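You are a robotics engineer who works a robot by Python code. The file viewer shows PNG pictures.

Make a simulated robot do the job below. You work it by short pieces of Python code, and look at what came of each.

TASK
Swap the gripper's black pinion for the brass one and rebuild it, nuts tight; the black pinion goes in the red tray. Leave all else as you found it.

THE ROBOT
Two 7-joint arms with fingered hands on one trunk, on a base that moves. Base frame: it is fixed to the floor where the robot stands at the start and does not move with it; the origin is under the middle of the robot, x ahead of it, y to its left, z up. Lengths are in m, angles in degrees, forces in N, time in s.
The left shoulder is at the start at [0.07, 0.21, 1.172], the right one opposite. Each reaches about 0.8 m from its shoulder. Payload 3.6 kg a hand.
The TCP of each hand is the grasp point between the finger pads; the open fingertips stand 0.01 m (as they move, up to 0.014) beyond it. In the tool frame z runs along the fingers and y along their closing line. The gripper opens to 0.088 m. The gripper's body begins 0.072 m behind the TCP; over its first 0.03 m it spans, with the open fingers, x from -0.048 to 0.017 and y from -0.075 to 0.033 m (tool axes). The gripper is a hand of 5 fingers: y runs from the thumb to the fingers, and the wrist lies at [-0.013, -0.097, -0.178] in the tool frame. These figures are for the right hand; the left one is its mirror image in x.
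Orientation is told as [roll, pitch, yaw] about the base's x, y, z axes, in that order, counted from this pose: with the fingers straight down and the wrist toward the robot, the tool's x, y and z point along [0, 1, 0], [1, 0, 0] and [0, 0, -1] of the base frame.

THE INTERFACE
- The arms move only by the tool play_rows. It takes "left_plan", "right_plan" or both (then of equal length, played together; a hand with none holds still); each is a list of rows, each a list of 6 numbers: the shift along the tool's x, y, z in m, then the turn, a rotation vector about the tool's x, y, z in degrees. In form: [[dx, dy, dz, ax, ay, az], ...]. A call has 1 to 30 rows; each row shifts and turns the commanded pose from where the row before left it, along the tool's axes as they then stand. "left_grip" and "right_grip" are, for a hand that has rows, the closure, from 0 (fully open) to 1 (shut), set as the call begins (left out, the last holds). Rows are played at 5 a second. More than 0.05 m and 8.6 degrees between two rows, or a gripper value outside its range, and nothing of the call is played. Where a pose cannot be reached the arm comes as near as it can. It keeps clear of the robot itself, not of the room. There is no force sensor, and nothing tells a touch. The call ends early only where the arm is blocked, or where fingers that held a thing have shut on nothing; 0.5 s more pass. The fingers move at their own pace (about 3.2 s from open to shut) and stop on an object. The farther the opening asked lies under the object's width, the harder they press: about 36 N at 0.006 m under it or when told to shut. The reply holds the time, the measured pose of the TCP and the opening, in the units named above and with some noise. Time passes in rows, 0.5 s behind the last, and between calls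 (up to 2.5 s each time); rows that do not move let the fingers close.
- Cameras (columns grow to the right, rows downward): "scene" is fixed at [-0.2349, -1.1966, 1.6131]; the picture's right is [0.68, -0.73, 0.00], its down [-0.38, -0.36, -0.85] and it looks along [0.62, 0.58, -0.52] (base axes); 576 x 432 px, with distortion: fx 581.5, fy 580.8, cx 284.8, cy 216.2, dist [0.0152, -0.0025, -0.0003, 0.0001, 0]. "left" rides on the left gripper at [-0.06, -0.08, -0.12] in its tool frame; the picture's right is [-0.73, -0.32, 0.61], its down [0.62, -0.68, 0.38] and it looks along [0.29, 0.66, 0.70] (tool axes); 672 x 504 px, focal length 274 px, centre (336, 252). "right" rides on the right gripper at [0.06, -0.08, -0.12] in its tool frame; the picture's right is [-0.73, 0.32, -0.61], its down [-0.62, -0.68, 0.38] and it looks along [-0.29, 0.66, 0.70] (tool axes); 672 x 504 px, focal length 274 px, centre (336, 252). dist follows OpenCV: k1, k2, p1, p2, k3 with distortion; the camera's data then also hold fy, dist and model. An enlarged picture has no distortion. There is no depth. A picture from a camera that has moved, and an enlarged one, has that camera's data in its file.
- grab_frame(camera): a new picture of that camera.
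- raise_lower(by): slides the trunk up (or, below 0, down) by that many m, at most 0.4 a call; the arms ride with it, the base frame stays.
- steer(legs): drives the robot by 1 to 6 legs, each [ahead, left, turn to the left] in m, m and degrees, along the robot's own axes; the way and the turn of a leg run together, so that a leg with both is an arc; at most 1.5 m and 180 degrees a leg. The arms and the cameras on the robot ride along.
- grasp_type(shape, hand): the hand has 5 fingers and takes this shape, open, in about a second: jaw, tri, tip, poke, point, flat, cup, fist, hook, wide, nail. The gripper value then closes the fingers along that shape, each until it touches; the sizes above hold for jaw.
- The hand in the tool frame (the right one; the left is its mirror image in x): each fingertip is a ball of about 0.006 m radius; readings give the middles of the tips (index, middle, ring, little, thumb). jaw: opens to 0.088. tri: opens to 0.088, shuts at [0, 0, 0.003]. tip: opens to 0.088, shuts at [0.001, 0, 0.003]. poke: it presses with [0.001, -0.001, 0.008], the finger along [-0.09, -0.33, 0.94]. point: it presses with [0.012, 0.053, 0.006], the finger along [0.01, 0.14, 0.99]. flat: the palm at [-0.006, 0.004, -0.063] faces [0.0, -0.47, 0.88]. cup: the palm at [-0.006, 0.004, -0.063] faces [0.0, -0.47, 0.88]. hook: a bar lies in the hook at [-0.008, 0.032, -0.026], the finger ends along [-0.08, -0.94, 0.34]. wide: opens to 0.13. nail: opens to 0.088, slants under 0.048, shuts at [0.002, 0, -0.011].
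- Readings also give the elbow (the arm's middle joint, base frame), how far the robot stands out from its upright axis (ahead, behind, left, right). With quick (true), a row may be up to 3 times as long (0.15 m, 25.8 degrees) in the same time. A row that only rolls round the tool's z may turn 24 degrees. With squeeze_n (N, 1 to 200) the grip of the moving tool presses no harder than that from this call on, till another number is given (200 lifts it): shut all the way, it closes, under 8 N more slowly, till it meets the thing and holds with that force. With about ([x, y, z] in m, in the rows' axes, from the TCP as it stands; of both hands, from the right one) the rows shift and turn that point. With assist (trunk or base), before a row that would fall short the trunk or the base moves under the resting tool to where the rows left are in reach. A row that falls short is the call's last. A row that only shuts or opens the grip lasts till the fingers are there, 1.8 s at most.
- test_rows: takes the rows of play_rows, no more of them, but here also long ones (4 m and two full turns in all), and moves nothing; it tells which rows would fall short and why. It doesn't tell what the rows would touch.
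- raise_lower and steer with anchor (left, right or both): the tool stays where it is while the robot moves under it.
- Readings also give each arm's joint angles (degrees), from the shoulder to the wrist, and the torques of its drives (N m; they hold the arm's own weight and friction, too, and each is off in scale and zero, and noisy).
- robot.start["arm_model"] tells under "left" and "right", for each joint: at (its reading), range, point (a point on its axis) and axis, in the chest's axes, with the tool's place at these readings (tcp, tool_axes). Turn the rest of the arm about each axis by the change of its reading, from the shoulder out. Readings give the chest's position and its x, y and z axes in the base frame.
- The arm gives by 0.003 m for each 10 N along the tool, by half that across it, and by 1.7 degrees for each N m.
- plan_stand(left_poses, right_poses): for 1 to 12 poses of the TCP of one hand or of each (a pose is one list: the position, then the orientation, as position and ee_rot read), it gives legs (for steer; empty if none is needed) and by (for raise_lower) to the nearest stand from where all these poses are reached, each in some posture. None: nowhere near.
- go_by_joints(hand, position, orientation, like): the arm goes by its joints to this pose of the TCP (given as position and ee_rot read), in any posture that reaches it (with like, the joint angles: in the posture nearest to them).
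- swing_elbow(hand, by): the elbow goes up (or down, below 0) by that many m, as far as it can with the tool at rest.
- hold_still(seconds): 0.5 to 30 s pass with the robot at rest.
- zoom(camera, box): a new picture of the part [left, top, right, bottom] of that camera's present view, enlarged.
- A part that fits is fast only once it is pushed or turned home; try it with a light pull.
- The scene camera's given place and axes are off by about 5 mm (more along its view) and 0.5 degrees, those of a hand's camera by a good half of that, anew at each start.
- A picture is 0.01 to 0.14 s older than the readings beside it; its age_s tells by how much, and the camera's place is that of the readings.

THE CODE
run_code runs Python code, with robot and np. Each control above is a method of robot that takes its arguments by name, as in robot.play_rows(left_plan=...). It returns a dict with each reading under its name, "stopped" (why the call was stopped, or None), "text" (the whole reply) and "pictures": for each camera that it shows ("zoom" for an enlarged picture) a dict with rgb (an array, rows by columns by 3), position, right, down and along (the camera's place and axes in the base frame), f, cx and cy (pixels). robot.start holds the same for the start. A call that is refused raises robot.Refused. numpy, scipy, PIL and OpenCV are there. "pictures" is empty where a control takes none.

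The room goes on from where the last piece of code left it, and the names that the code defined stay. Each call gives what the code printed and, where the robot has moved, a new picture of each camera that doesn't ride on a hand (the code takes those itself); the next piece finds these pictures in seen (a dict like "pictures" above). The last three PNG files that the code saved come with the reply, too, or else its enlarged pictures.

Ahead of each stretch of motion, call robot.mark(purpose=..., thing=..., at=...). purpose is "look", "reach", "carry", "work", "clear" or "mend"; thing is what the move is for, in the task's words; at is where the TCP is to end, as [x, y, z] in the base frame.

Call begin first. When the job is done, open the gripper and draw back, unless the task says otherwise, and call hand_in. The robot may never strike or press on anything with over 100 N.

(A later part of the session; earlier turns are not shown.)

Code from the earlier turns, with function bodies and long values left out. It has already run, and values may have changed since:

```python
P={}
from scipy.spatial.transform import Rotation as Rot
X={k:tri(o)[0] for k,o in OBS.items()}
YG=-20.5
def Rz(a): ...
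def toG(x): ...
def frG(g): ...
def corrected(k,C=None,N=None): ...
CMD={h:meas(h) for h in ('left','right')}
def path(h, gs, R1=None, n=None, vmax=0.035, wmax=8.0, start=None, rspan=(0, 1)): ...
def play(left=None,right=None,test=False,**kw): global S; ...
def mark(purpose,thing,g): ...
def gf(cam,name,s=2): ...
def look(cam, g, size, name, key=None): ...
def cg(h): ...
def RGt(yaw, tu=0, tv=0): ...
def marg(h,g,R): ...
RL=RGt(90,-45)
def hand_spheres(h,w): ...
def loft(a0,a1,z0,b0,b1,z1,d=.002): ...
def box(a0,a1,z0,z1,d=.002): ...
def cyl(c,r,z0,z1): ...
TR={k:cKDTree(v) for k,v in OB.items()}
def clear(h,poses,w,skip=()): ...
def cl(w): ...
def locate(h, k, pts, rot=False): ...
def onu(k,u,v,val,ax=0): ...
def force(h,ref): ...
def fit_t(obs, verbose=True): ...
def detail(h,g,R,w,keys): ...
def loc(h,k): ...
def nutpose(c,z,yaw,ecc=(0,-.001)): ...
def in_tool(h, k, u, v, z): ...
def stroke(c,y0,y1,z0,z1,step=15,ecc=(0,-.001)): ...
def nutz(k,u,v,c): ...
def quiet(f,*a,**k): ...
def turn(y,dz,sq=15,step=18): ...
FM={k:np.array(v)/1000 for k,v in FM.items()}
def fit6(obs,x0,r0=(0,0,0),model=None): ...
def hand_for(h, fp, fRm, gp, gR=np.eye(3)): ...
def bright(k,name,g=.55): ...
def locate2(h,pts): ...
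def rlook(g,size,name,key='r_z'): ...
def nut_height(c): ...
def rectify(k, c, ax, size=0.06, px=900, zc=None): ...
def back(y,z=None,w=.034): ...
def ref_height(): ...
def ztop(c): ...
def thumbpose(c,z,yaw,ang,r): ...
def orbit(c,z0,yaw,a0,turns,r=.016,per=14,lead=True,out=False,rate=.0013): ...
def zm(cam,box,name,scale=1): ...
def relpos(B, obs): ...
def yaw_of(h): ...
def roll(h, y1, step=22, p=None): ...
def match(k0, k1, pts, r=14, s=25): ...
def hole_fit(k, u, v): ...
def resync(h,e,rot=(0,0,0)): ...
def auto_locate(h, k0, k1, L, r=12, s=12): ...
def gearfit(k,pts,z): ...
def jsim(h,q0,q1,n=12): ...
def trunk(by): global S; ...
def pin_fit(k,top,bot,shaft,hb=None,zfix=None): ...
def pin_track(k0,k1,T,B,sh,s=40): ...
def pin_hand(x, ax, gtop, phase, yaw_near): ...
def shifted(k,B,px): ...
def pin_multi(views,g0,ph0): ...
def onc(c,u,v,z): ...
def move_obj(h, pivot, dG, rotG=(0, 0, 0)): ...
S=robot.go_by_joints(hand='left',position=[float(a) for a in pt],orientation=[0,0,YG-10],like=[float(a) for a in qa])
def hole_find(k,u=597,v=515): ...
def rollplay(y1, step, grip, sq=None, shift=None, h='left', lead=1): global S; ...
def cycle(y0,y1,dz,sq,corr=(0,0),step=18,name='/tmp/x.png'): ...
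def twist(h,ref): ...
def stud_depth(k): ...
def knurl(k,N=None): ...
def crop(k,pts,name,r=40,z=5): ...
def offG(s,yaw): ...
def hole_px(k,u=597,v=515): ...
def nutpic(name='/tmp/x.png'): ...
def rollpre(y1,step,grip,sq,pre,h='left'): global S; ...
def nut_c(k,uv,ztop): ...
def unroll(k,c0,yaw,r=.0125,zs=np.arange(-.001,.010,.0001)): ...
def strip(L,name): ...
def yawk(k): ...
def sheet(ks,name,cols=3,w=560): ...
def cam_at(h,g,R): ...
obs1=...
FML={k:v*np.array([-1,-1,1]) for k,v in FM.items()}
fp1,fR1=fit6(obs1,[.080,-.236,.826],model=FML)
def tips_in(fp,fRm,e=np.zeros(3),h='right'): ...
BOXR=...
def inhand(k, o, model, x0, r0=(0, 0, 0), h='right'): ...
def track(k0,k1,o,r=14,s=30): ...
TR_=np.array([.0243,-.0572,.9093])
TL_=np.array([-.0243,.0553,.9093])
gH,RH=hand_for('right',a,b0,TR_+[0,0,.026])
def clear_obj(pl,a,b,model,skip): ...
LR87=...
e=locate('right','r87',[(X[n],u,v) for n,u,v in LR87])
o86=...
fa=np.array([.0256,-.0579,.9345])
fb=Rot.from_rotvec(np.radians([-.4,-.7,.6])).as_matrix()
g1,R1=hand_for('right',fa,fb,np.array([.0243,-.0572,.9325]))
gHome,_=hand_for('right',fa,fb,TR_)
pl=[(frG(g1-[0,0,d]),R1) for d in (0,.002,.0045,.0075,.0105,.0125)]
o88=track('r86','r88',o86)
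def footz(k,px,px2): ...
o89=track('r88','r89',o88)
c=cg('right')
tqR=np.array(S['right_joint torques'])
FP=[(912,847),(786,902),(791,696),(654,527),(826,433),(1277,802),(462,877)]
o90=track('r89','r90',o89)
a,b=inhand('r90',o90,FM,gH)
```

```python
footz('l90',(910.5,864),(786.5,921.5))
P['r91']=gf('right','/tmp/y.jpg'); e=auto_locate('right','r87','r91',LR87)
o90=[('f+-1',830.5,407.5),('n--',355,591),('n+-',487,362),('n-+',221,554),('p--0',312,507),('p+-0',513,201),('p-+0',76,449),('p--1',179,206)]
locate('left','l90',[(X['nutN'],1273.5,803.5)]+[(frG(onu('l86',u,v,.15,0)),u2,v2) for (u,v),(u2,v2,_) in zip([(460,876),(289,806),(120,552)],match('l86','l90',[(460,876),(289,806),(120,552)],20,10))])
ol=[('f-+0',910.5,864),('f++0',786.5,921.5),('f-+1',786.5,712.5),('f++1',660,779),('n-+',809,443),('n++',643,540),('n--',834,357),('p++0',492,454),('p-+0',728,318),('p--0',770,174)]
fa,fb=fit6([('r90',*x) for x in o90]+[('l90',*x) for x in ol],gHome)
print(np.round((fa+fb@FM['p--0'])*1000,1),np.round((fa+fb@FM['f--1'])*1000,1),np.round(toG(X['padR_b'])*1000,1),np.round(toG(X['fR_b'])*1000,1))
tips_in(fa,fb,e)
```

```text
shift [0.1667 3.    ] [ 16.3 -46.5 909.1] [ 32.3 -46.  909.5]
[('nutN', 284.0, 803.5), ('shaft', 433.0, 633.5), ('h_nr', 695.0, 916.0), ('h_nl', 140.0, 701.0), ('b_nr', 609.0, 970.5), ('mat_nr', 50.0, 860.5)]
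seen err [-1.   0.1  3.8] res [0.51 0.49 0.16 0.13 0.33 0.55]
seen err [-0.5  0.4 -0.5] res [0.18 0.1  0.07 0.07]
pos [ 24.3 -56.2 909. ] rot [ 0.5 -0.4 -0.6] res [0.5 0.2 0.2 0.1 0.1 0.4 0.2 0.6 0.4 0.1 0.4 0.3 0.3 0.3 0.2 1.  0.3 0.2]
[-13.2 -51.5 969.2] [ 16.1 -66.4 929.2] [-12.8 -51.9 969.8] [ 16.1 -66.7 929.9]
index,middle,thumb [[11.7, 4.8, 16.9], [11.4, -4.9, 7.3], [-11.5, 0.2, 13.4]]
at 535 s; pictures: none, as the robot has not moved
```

```python
c=cg('right'); R=CMD['right'][1]
play(right=[(frG(c+[.0003,0,-d]),R) for d in (.002,.004)]); force('right',tqR)
look('left',TR_+[-.005,0,.035],.08,'a.png','l91')
FP=[(910.5,864),(786.5,921.5),(786.5,712.5),(643,540),(809,443),(1273.5,803.5),(462,878),(935,880),(960,820)]
print(np.array(match('l90','l91',FP))-np.c_[FP,np.zeros(len(FP))])
play(right=path('right',[[c[0]+.0006,c[1],.9275]],n=5)); force('right',tqR)
look('left',TR_+[-.005,0,.035],.08,'b.png','l92'); P['r92']=zm('right',BOXR,'c.png',2)
print(np.array(match('l90','l92',FP))-np.c_[FP,np.zeros(len(FP))])
P['r93']=gf('right','/tmp/y.jpg'); e=auto_locate('right','r87','r93',LR87)
```

```text
right cmd [ 25.9 -58.8 915.3] [45.6 -1.3 -0.6] err tcp [-2.4  1.7  7.7] cam [-2.   1.   7.6] rot [ 0.1 -0.4  0.2] w 0.0076 
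   q [62, 42, -82, 113, 28, -40, 105] tq [5.31, 3.09, 0.0, -0.88, 0.42, -1.16, -0.41] t 535.4 None [160.0, -160.0]
hand pushes with [  1.1  -0.9 -10.8] N
[[ -4.5  -19.5    0.99]
 [ -3.   -19.5    0.99]
 [ -4.5  -18.5    0.98]
 [ -6.   -17.     1.  ]
 [ -6.   -20.5    0.85]
 [ -5.   -19.5    0.99]
 [ -1.5  -21.5    0.95]
 [ -5.   -19.5    0.98]
 [ -3.   -19.     0.97]]
right cmd [ 26.2 -58.8 927.5] [45.6 -1.3 -0.6] err tcp [-1.5  2.8 -1.7] cam [-2.   1.5 -2.6] rot [-0.2  0.1  0.1] w 0.007 
   q [62, 42, -82, 114, 29, -42, 105] tq [16.17, 0.29, 8.74, 2.35, -0.6, 1.31, 0.13] t 536.7 None [160.0, -160.0]
hand pushes with [ 1.9 -0.7  9.3] N
[[-15.5  -21.     0.99]
 [-15.5  -20.5    0.94]
 [-15.5  -20.     0.98]
 [-16.   -19.5    1.  ]
 [-15.5  -20.5    0.91]
 [ -4.   -20.     0.99]
 [ -9.5  -17.     0.95]
 [-15.5  -20.5    0.96]
 [-14.   -21.5    0.95]]
[('nutN', 289.0, 811.0), ('shaft', 436.0, 639.5), ('h_nr', 697.0, 922.0), ('h_nl', 144.0, 706.0), ('b_nr', 610.5, 973.5), ('mat_nr', 54.0, 863.0)]
seen err [-0.8  0.7 -2.7] res [0.47 0.35 0.08 0.05 0.09 0.35]
at 537 s; pictures: scene, a.png, b.png, c.png
```

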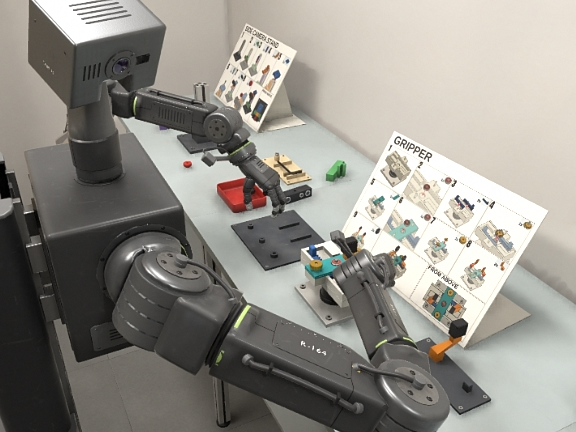

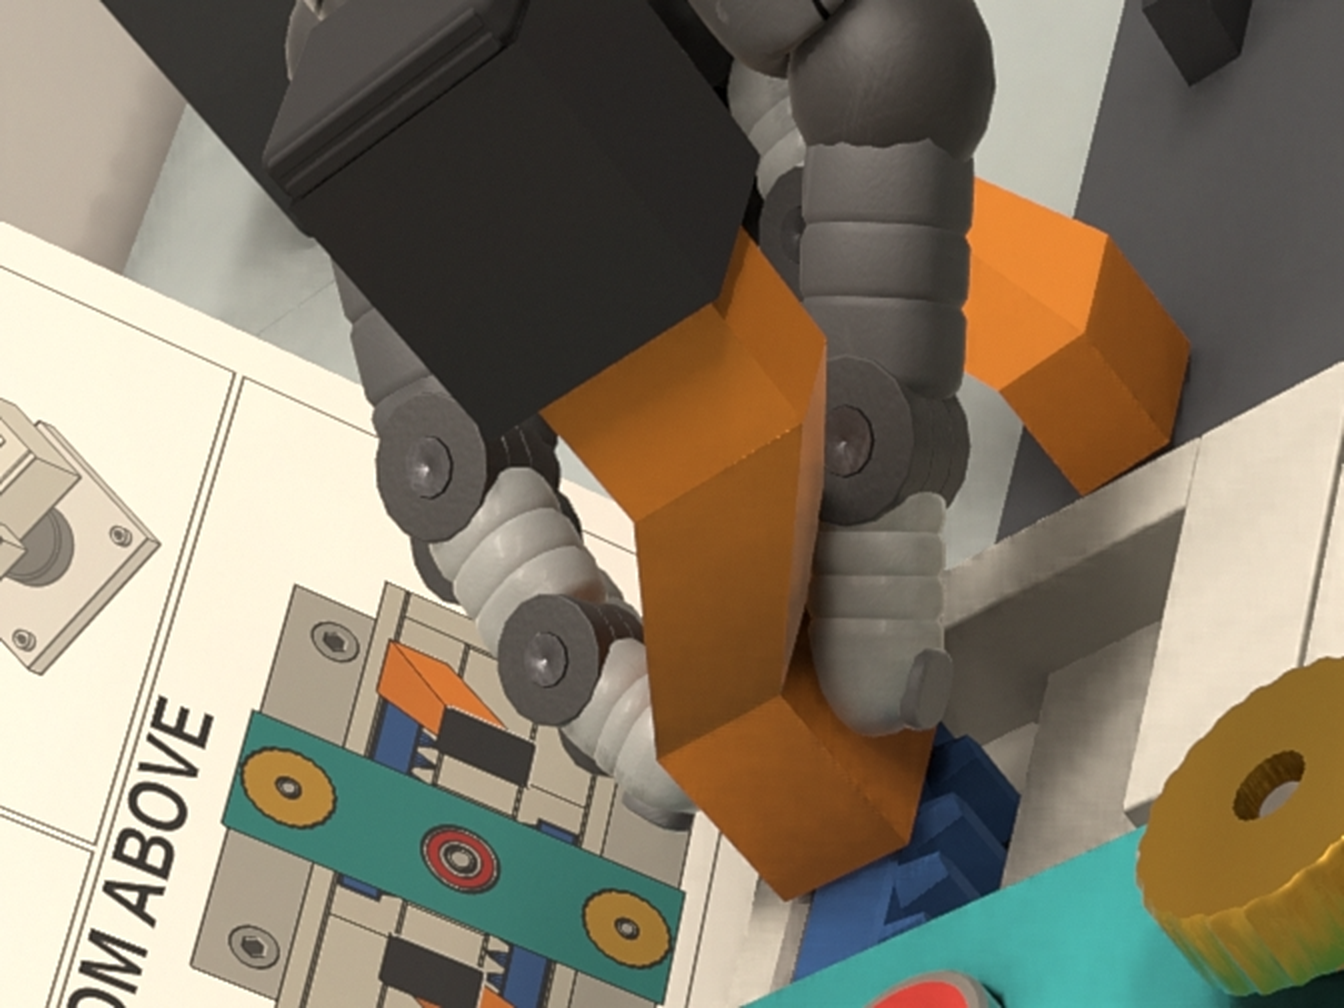

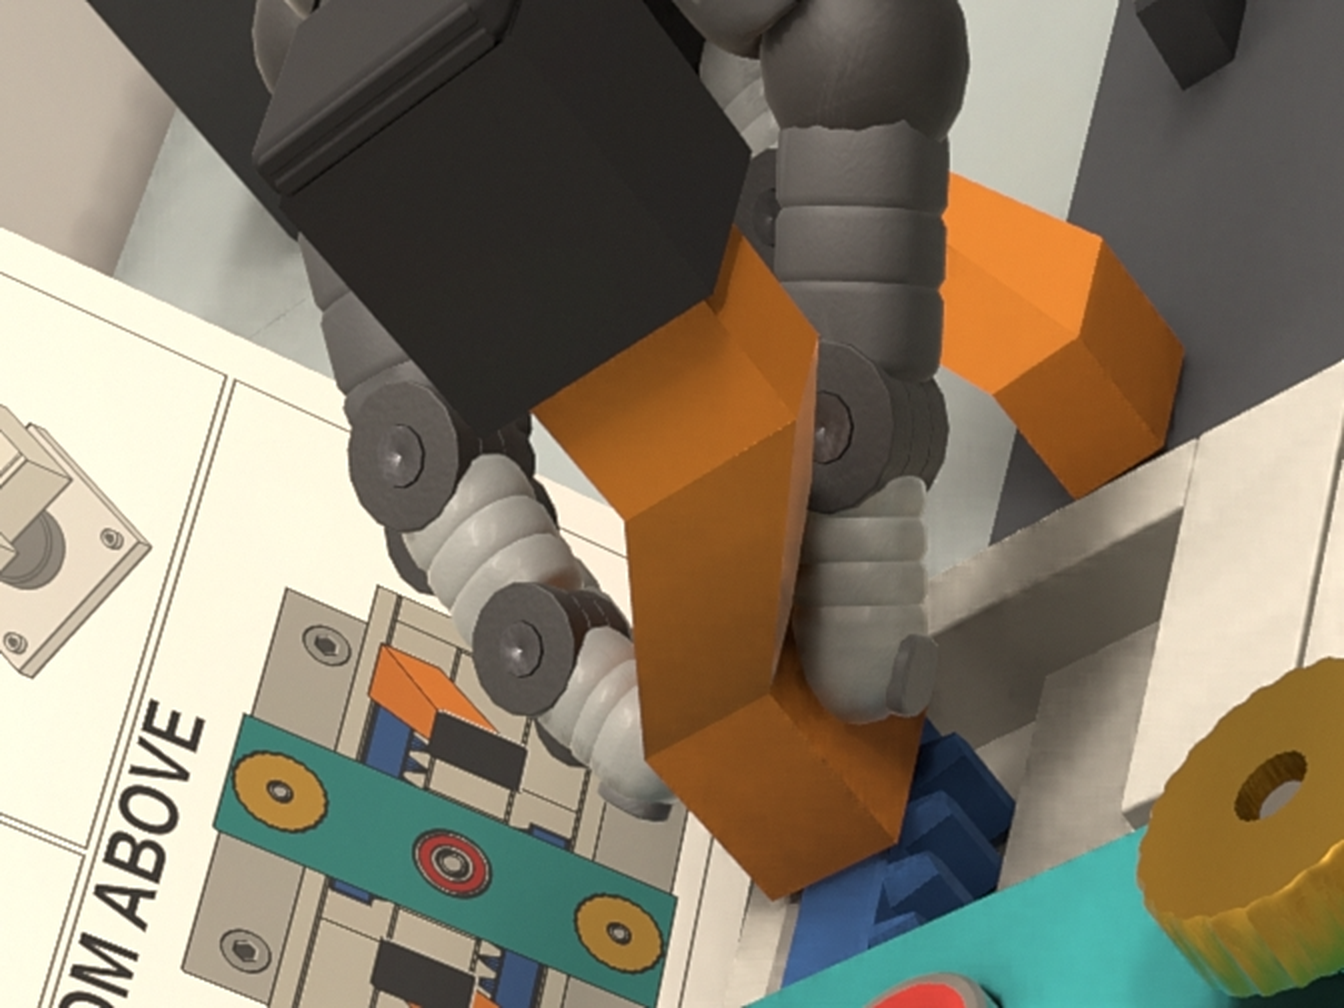

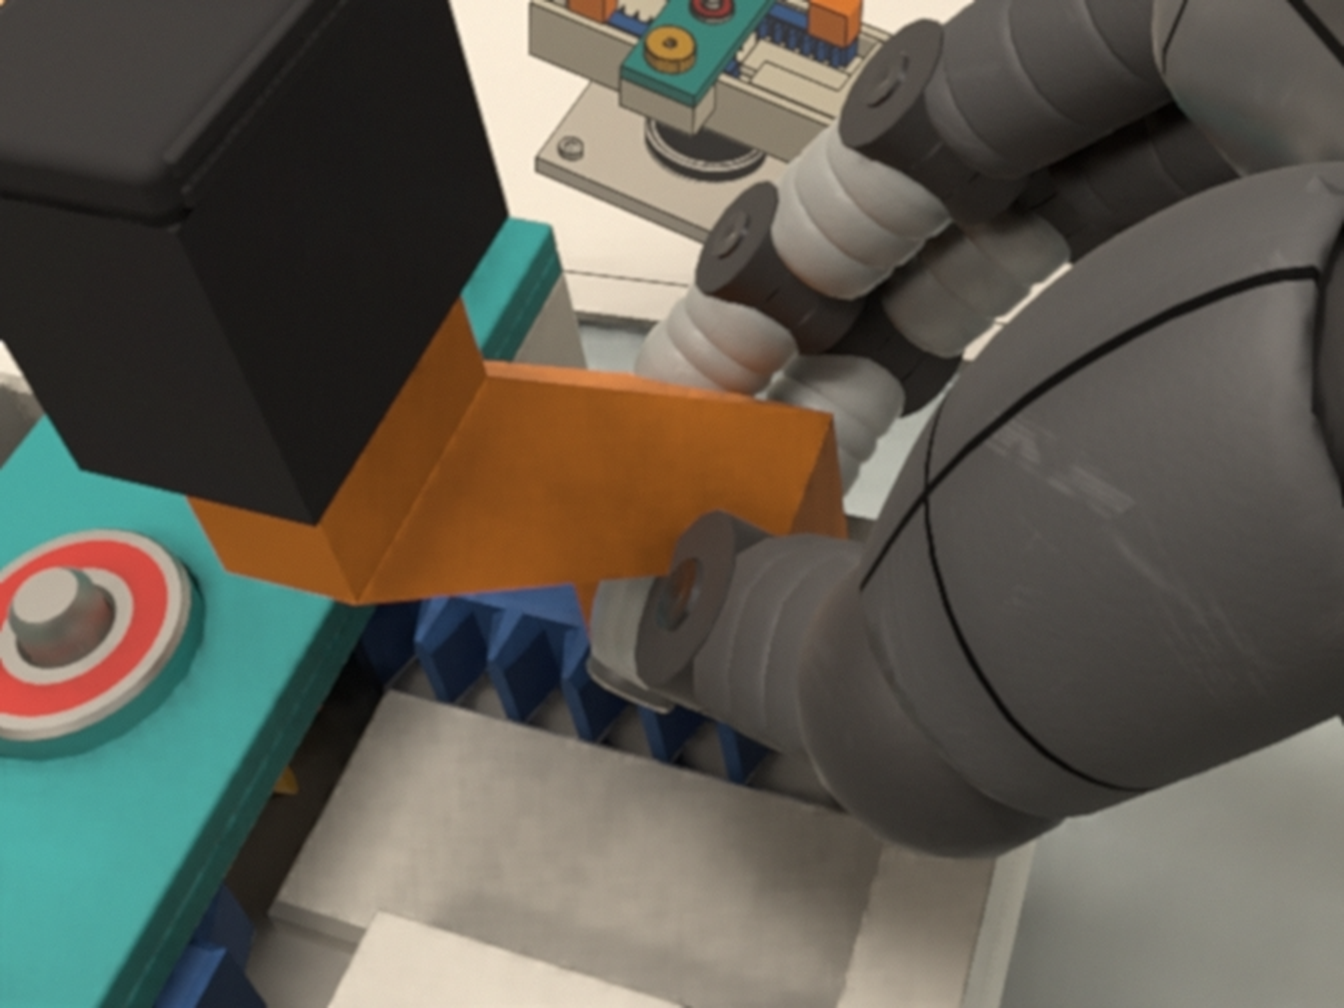

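```python
from scipy.spatial import cKDTree
def finger_cloud(p,sg):
    c=np.vstack([box((-.008,-.0101),(.008,.0101),0,.0204),loft((-.008,-.0101),(.008,.0101),.0204,(-.0342,.0078),(-.0142,.018),.0465),box((-.0342,.0078),(-.0142,.018),.0465,.0604),box((-.0372,.0048),(-.0112,.021),.0604,.089)])
    return c*[sg,sg,1]+p
TR['fR']=cKDTree(finger_cloud(np.array([.0244,-.0562,.9095]),1))
offL2=np.array([-.0022,.001,.0138]); G1=fp1+fR1@offL2; R1=Rz(YG)@fR1@Rz(-YG)@RL; pre1=G1+[-.016,0,.018]
c=cg('right'); gN_=np.array([c[0],c[1],.9243]); st=(frG(gN_),CMD['right'][1])
pl=path('right',[gN_+[0,-.035,.016],[.025,-.17,.955],[.035,-.235,.90],pre1],R1,start=st,rspan=(.15,.95),vmax=.02,wmax=8.3)
print(len(pl),G1); clear('right',pl,.032); print(np.round([toG(p)*1000 for p,R in pl]))
r=play(right=[st]+pl,test=True); assert 'every row is in reach' in r['text']
clear('right',path('right',[G1],R1,n=4,start=pl[-1]),.03)
```

```text
20 [ 0.0785 -0.2351  0.8401]
4:fR/thumb0 5:fR/thumb0 14:fR/thumb0 22:house/thumb0 31:house/thumb0 43:house/index0 51:house/index0 59:house/index0 66:house/index0 69:fL/little1 66:fL/little1 61:fL/little1 56:fL/little1 51:fL/little1 44:fL/little1 37:fL/little1 30:fL/little1 21:fL/thumb0 12:fL/thumb0 9:fL/thumb0
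[[  26.  -64.  926.]
 [  26.  -73.  930.]
 [  26.  -85.  935.]
 [  26.  -98.  939.]
 [  26. -110.  943.]
 [  26. -123.  946.]
 [  26. -136.  948.]
 [  26. -149.  949.]
 [  26. -162.  948.]
 [  27. -174.  944.]
 [  28. -186.  939.]
 [  29. -197.  932.]
 [  31. -207.  924.]
 [  33. -215.  914.]
 [  37. -223.  904.]
 [  42. -228.  893.]
 [  48. -232.  882.]
 [  54. -234.  871.]
 [  60. -235.  862.]
 [  62. -235.  858.]]
21 every row is in reach
right fingertips at the last pose, as now bent (base frame): [[0.521, -0.845, 0.853], [0.531, -0.848, 0.862], [0.499, -0.853, 0.915], [0.504, -0.855, 0.924], [0.517, -0.868, 0.858]]
5:fL/thumb0 3:fL/thumb0 3:table/index0 1:table/index0
at 537 s; pictures: scene
```

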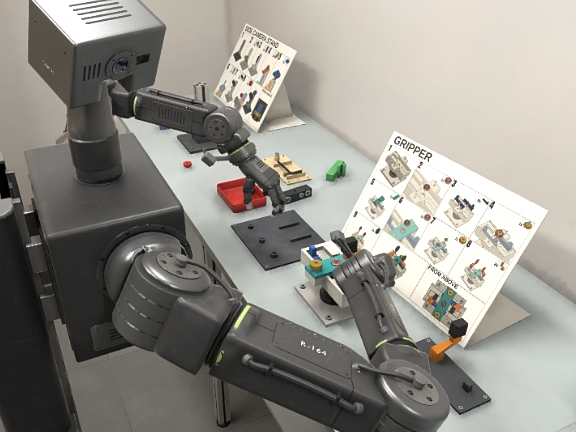

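```python
mark('clear','right gripper finger',gN_+[0,-.03,.012])
play(right=[st,st],right_grip=cl(.031))
assert S['right_width']>.026
mark('reach','left gripper finger',G1)
play(right=pl,right_grip=cl(.036))
P['r94']=gf('right','a.png',2); look('right',G1+[0,0,.012],.12,'b.png','r95'); look('scene',np.array([0,0,.935]),.2,'c.png','s95')
```

```text
right cmd [ 26.2 -58.8 924.3] [45.6 -1.3 -0.6] err tcp [-0.9  0.8  2.7] cam [-0.5  0.7  1.2] rot [-0.1 -0.1  0. ] w 0.0264 
   q [62, 42, -82, 114, 29, -41, 105] tq [11.98, 1.31, 5.4, 1.51, -0.18, 0.4, -0.05] t 537.7 None [160.0, -160.0]
right cmd [  62.5 -235.1  858.1] [-41.3  -0.4  89.7] err tcp [-0.5  0.5  2.6] cam [-0.1  0.9  1.7] rot [-0.2 -0.   0.1] w 0.0361 
   q [93, 53, -127, 104, 29, -5, 1] tq [11.64, -0.85, 5.19, -0.33, 0.03, 0.24, -0.02] t 542.2 None [150.0, -10.0]
at 542 s; pictures: scene, a.png, b.png, c.png
```

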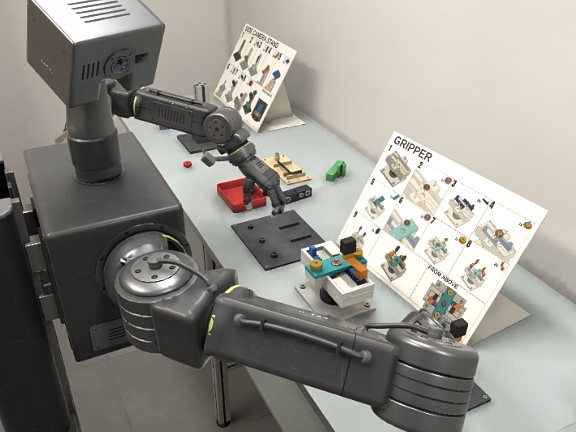

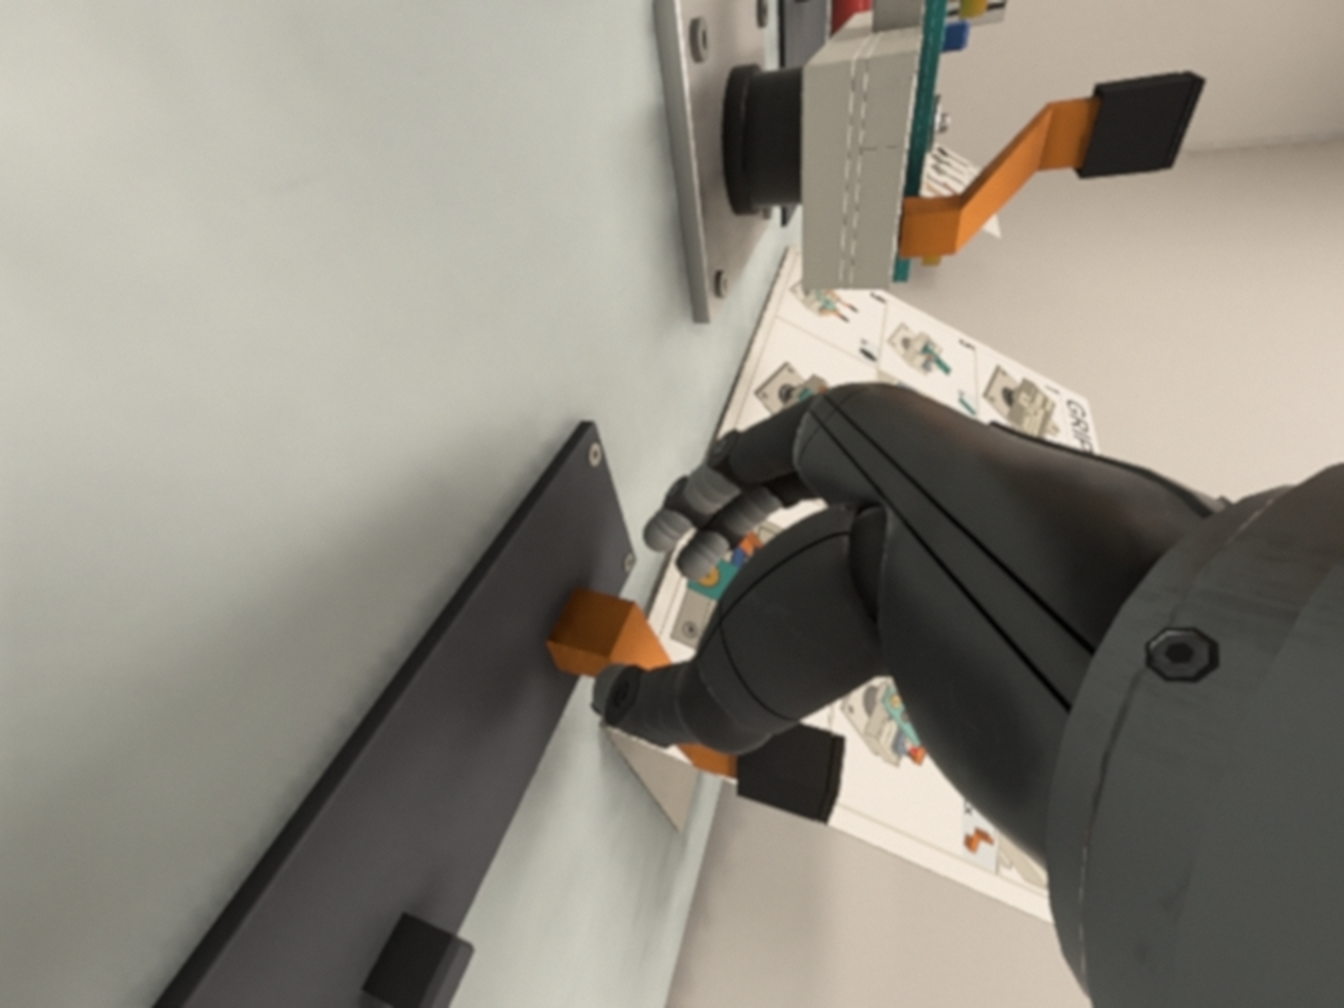

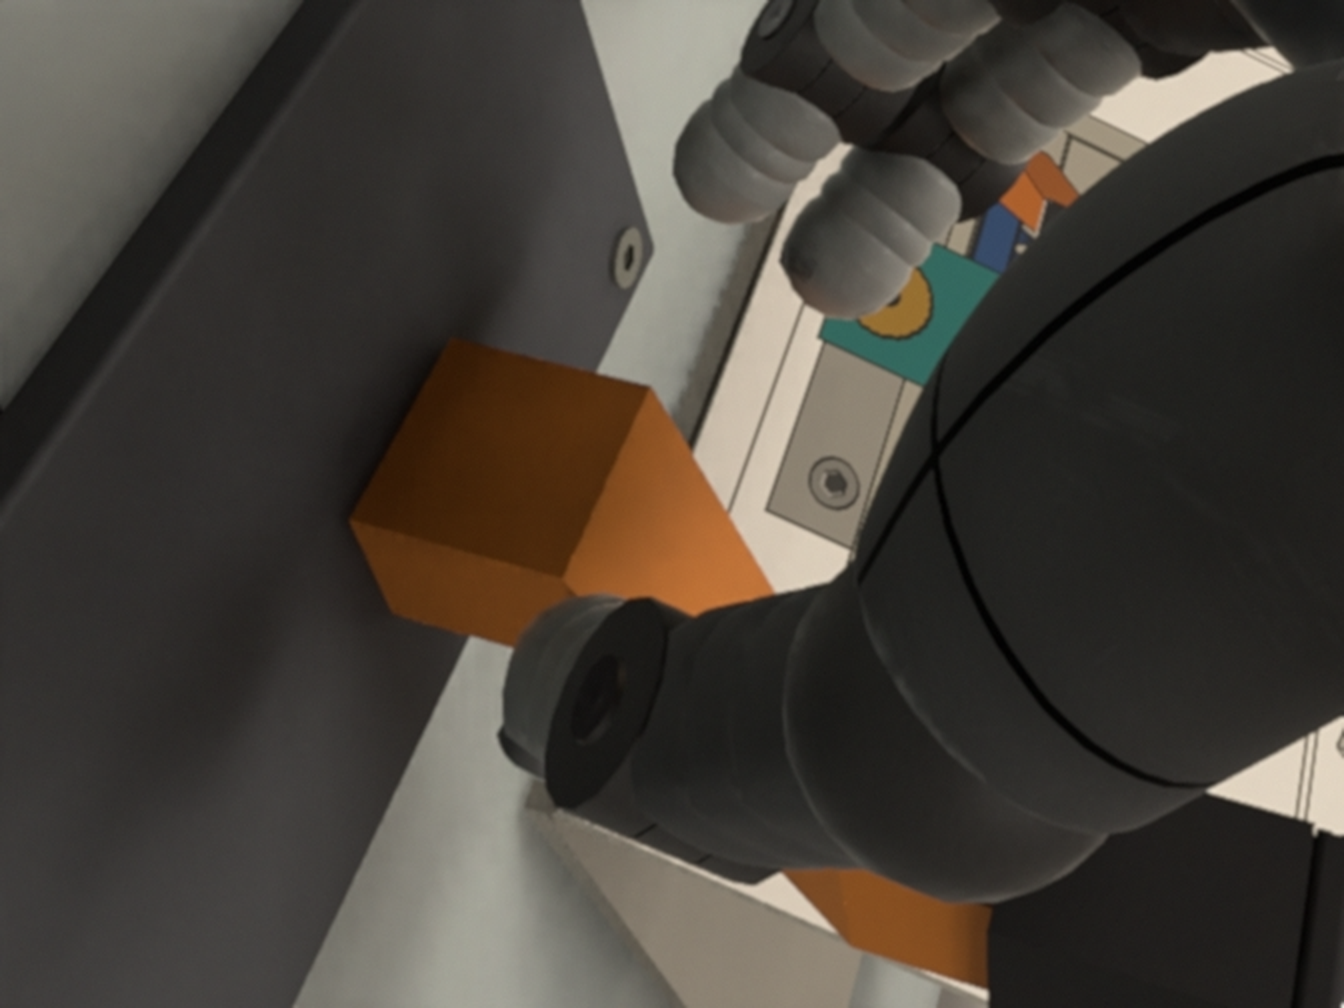

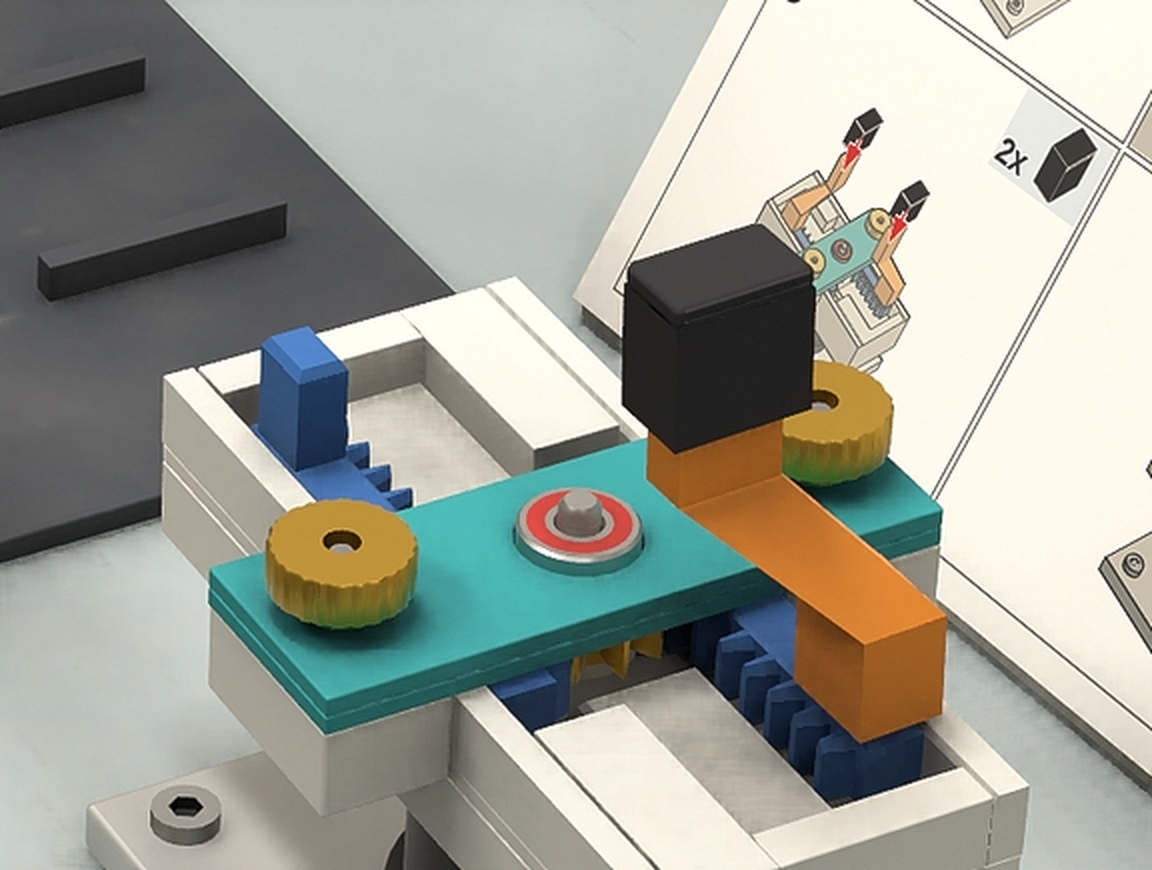

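```python
o95=[('f++0',349,521),('f++1',564,578),('f+-0',451,338),('f+-1',651,387),('f-+0',392,614),('n-+',854,946)]
e=locate2('right',[('r95',frG(fp1+fR1@FML[n]),u,v) for n,u,v in o95]+[('r95',X['fp_fl'],628,258),('r94',X['fp_nl'],595,454),('r94',X['t2_b'],404,914),('r94',X['t2_c'],361,988)])
fit6([('r95',*x) for x in o95]+[o for o in obs1 if o[0]!='rp9'],fp1,model=FML)
assert np.abs(e).max()<.003
resync('right',e)
play(right=path('right',[G1],R1,n=5),right_grip=cl(.031))
look('right',G1+[.005,0,.02],.14,'a.png','r96'); P['r97']=gf('right','b.png',2); look('left',G1+[.01,0,.02],.1,'c.png','l96')
```

```text
seen err [-1.   0.9  1.8] res [0.34 0.34 0.03 0.23 0.44 0.47 0.12 0.32 0.29 0.55]
pos [  79.7 -236.2  826.1] rot [ 0.4  3.8 -0.2] res [0.2 0.4 0.1 0.3 0.3 0.5 0.3 0.3 0.3 0.1 0.3 0.2 0.5 0.2 0.4 0.4 0.4 0.  0.7]
right cmd [  78.5 -235.1  840.1] [-41.3  -0.4  89.7] err tcp [-1.3  1.   0.9] cam [-0.7  0.7  0.1] rot [-0.1  0.   0.1] w 0.0305 
   q [89, 50, -125, 98, 28, -2, 1] tq [12.3, -0.3, 5.23, -0.45, 0.01, 0.24, -0.04] t 543.5 None [120.0, -20.0]
at 544 s; pictures: scene, a.png, b.png, c.png
```

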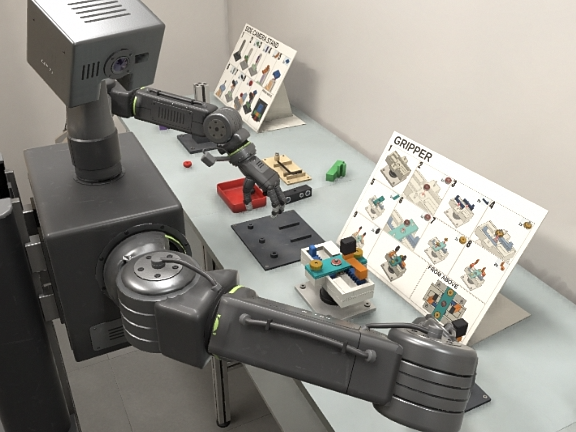

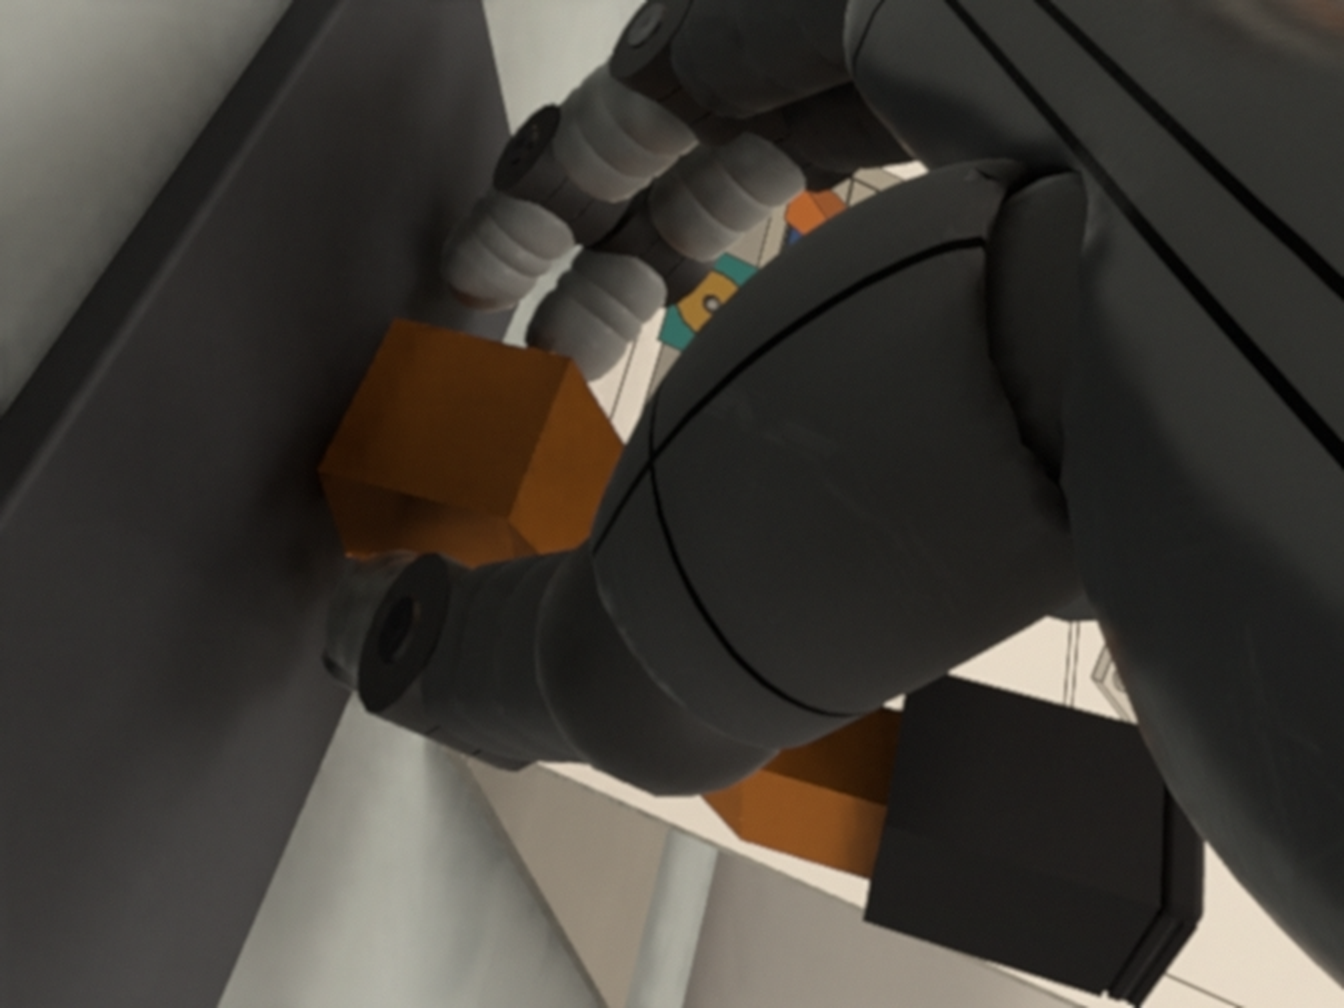

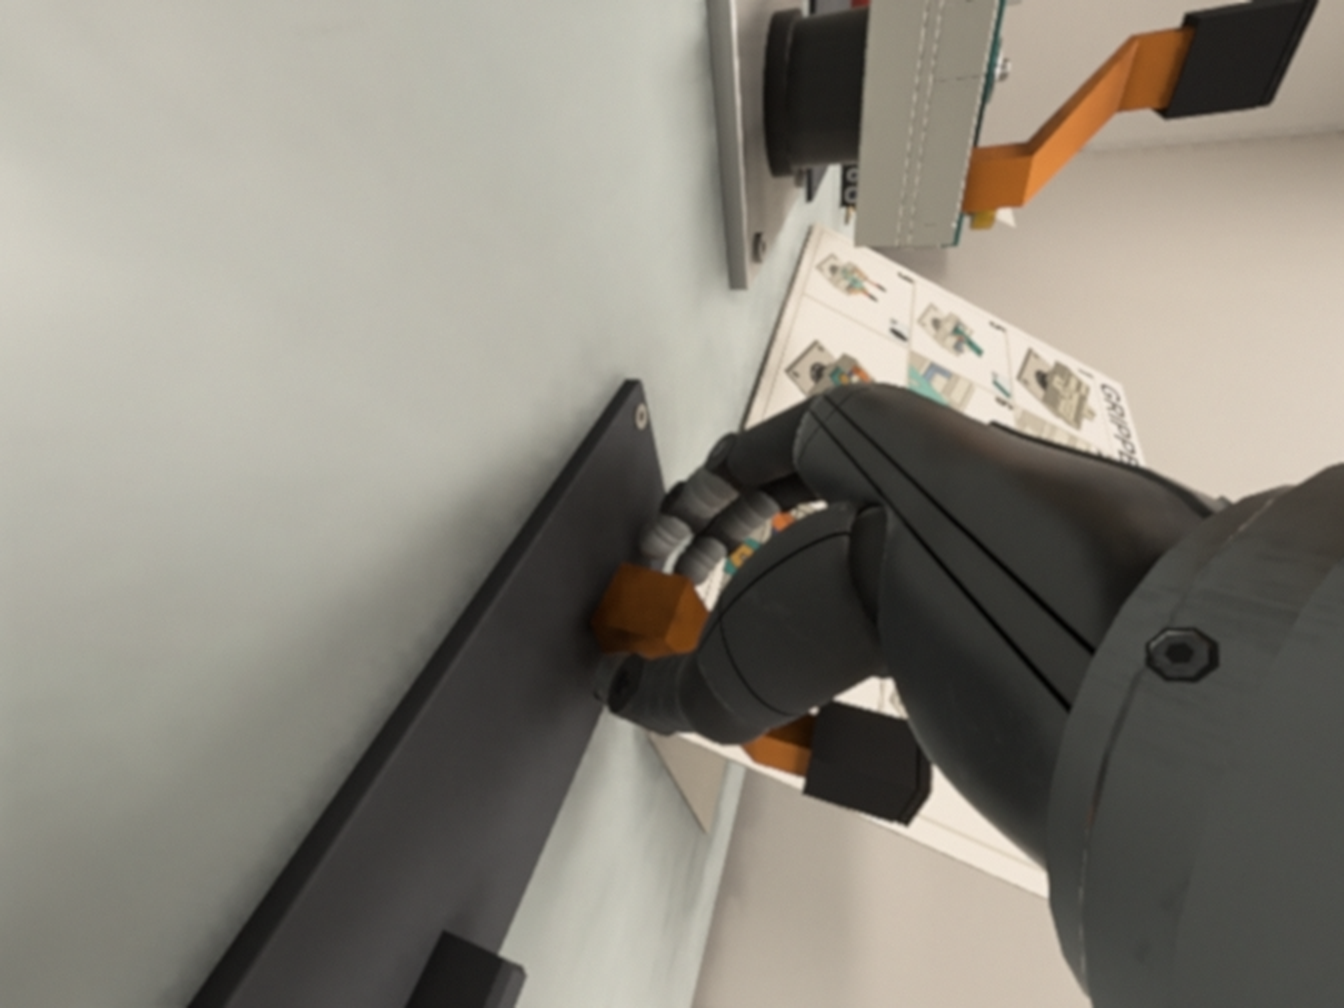

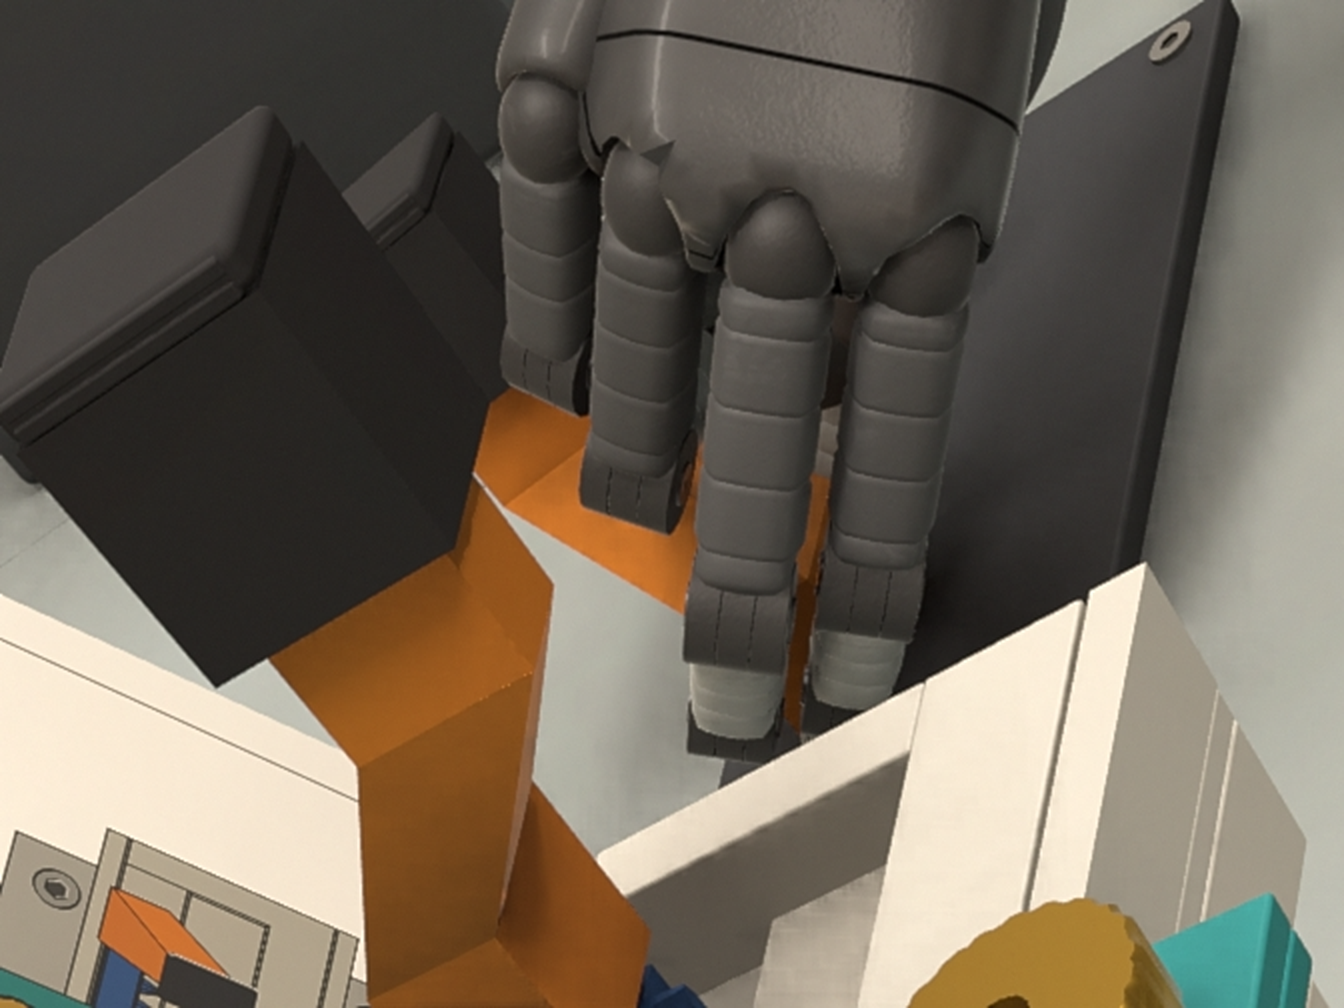

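```python
o96=[('f++0',317,470),('f++1',507,519),('f+-0',397,318),('f+-1',571,357),('n-+',745,840),('p-+0',864,920),('p-+1',1108,993)]
e=locate2('right',[('r96',frG(fp1+fR1@FML[n]),u,v) for n,u,v in o96]+[('r97',X['fp_nl'],641,416),('r97',X['t2_b'],443,931)])
tips_in(fp1,fR1,e); print(S['right_fingertips'])
def boxof(k): p=P[k]; s=274.4/p['f']; return [int(round(x)) for x in (336-p['cx']*s,252-p['cy']*s,336+(672-p['cx'])*s,252+(504-p['cy'])*s)]
BOXL=boxof('r96'); print(BOXL)
```

```text
seen err [-1.   0.5  0.5] res [0.29 0.42 0.34 0.3  0.26 0.16 0.61 0.31 0.48]
index,middle,thumb [[-6.2, 22.2, 7.2], [3.7, 22.1, 17.0], [-1.2, -20.4, 12.9]]
[[0.0071, 0.0207, 0.0028], [-0.0069, 0.0206, 0.0029], [-0.0204, -0.0062, -0.0464], [-0.031, -0.0072, -0.0519], [-0.0005, -0.0219, 0.0023]]
[235, 220, 493, 414]
at 544 s; pictures: none, as the robot has not moved
```

```python
resync('right',e); g=cg('right')+[.0009,0,0]; st=(frG(g),CMD['right'][1])
play(right=[st,st,st,st],right_grip=1.0,squeeze_n=12)
P['r98']=zm('right',BOXL,'a.png',2)
o98=track('r96','r98',o96); a,b=inhand('r98',o98,FML,fp1); tips_in(a,b); print(S['right_fingertips'])
```

```text
right cmd [  78.4 -234.7  840.5] [-41.3  -0.4  89.7] err tcp [ 1.4  0.7 -0.4] cam [ 1.7 -0.9 -0.4] rot [-0.1 -0.   0.1] w 0.0153 
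   q [89, 50, -125, 98, 29, -2, 1] tq [12.91, 0.45, 4.71, -0.84, 0.08, 0.07, -0.01] t 545.6 None [120.0, -20.0]
[('f++0', 313.0, 471.0, 0.89), ('f++1', 512.0, 496.5, 0.77), ('f+-0', 392.5, 313.5, 0.89), ('f+-1', 588.0, 373.0, 0.84), ('n-+', 746.0, 837.5, 1.0), ('p-+0', 865.5, 917.5, 1.0), ('p-+1', 1112.0, 989.5, 1.0)]
pos [  75.4 -239.3  828.6] rot [-0.6  7.3  3.1] res [0.8 0.1 1.9 0.1 0.2 0.3]
index,middle,thumb [[0.3, 16.7, 5.3], [9.6, 15.6, 16.9], [3.5, -11.4, 9.6]]
[[0.0068, 0.0121, 0.0032], [-0.0081, 0.0118, 0.0025], [-0.0217, -0.006, -0.0517], [-0.0303, -0.0066, -0.0566], [0.0, -0.0157, 0.0035]]
at 546 s; pictures: scene, a.png
```

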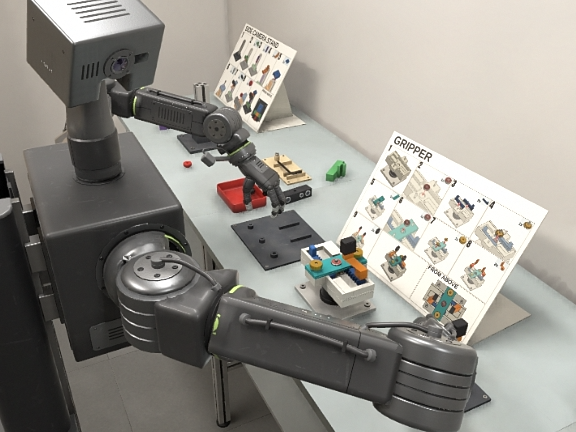

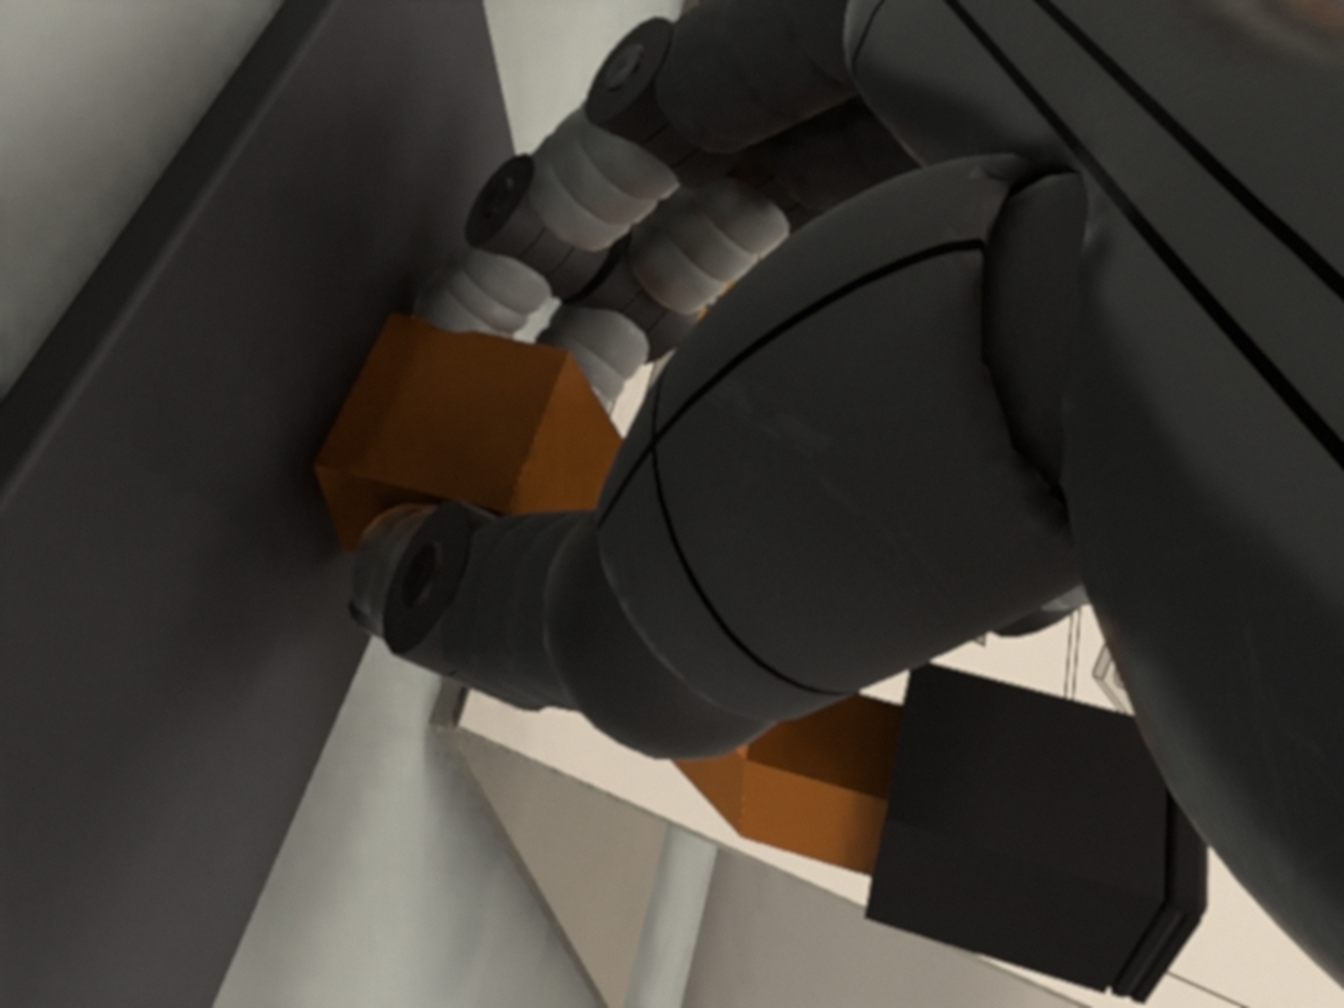

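```python
o98=[('f++0',313,466),('f++1',507,514),('f+-0',392.5,312),('f+-1',569,352),('n-+',746,837.5),('n++',744,757),('p-+0',865.5,917.5),('p-+1',1112,989.5)]
a,b=inhand('r98',o98,FML,fp1); tips_in(a,b)
g,R=hand_for('right',a,b,np.array([.0803,-.2361,.8395])); gT,RT=hand_for('right',a,b,TL_); print(g,gT)
assert np.linalg.norm(a-fp1)<.003 and np.degrees(Rot.from_matrix(b@fR1.T).magnitude())<3
mark('carry','left gripper finger',gT)
play(right=path('right',[g],R,n=4))
P['r99']=zm('right',BOXL,'a.png',2)
o99=track('r98','r99',o98,s=12); a,b=inhand('r99',o99,FML,g); tips_in(a,b)
look('left',np.array([0,0,.925]),.16,'b.png','l99'); look('scene',np.array([0,0,.925]),.16,'c.png','s99')
```

```text
pos [  79.4 -236.4  826.3] rot [0.2 4.2 0.3] res [0.3 0.2 0.2 0.1 0.3 0.6 0.3 0.2]
index,middle,thumb [[-4.4, 13.9, 7.1], [5.5, 13.4, 18.2], [0.3, -14.0, 11.6]]
[ 0.0782 -0.2344  0.8536] [-0.0264  0.057   0.9234]
right cmd [  78.2 -234.4  853.6] [-45.4  -0.3  89.4] err tcp [ 0.7  1.3 -0.4] cam [ 1.4  1.6 -1.8] rot [-0.   0.  -0.1] w 0.0153 
   q [84, 53, -118, 101, 24, -6, -2] tq [11.81, 1.2, 5.38, 0.42, 0.01, 0.31, -0.05] t 546.9 None [110.0, -20.0]
[('f++0', 311.0, 462.0, 0.98), ('f++1', 503.5, 513.5, 0.97), ('f+-0', 385.0, 324.0, 0.15), ('f+-1', 570.5, 355.0, 0.98), ('n-+', 734.0, 848.0, 0.98), ('n++', 732.0, 763.5, 0.89), ('p-+0', 853.5, 929.5, 0.82), ('p-+1', 1124.0, 994.0, 0.27)]
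pos [  80.8 -235.8  839.1] rot [ 1.1  0.3 -1.3] res [0.3 0.2 0.3 0.1 0.8 0.1]
index,middle,thumb [[-5.1, 14.7, 7.2], [4.6, 13.6, 18.3], [0.0, -14.1, 12.2]]
at 547 s; pictures: scene, a.png, b.png, c.png
```

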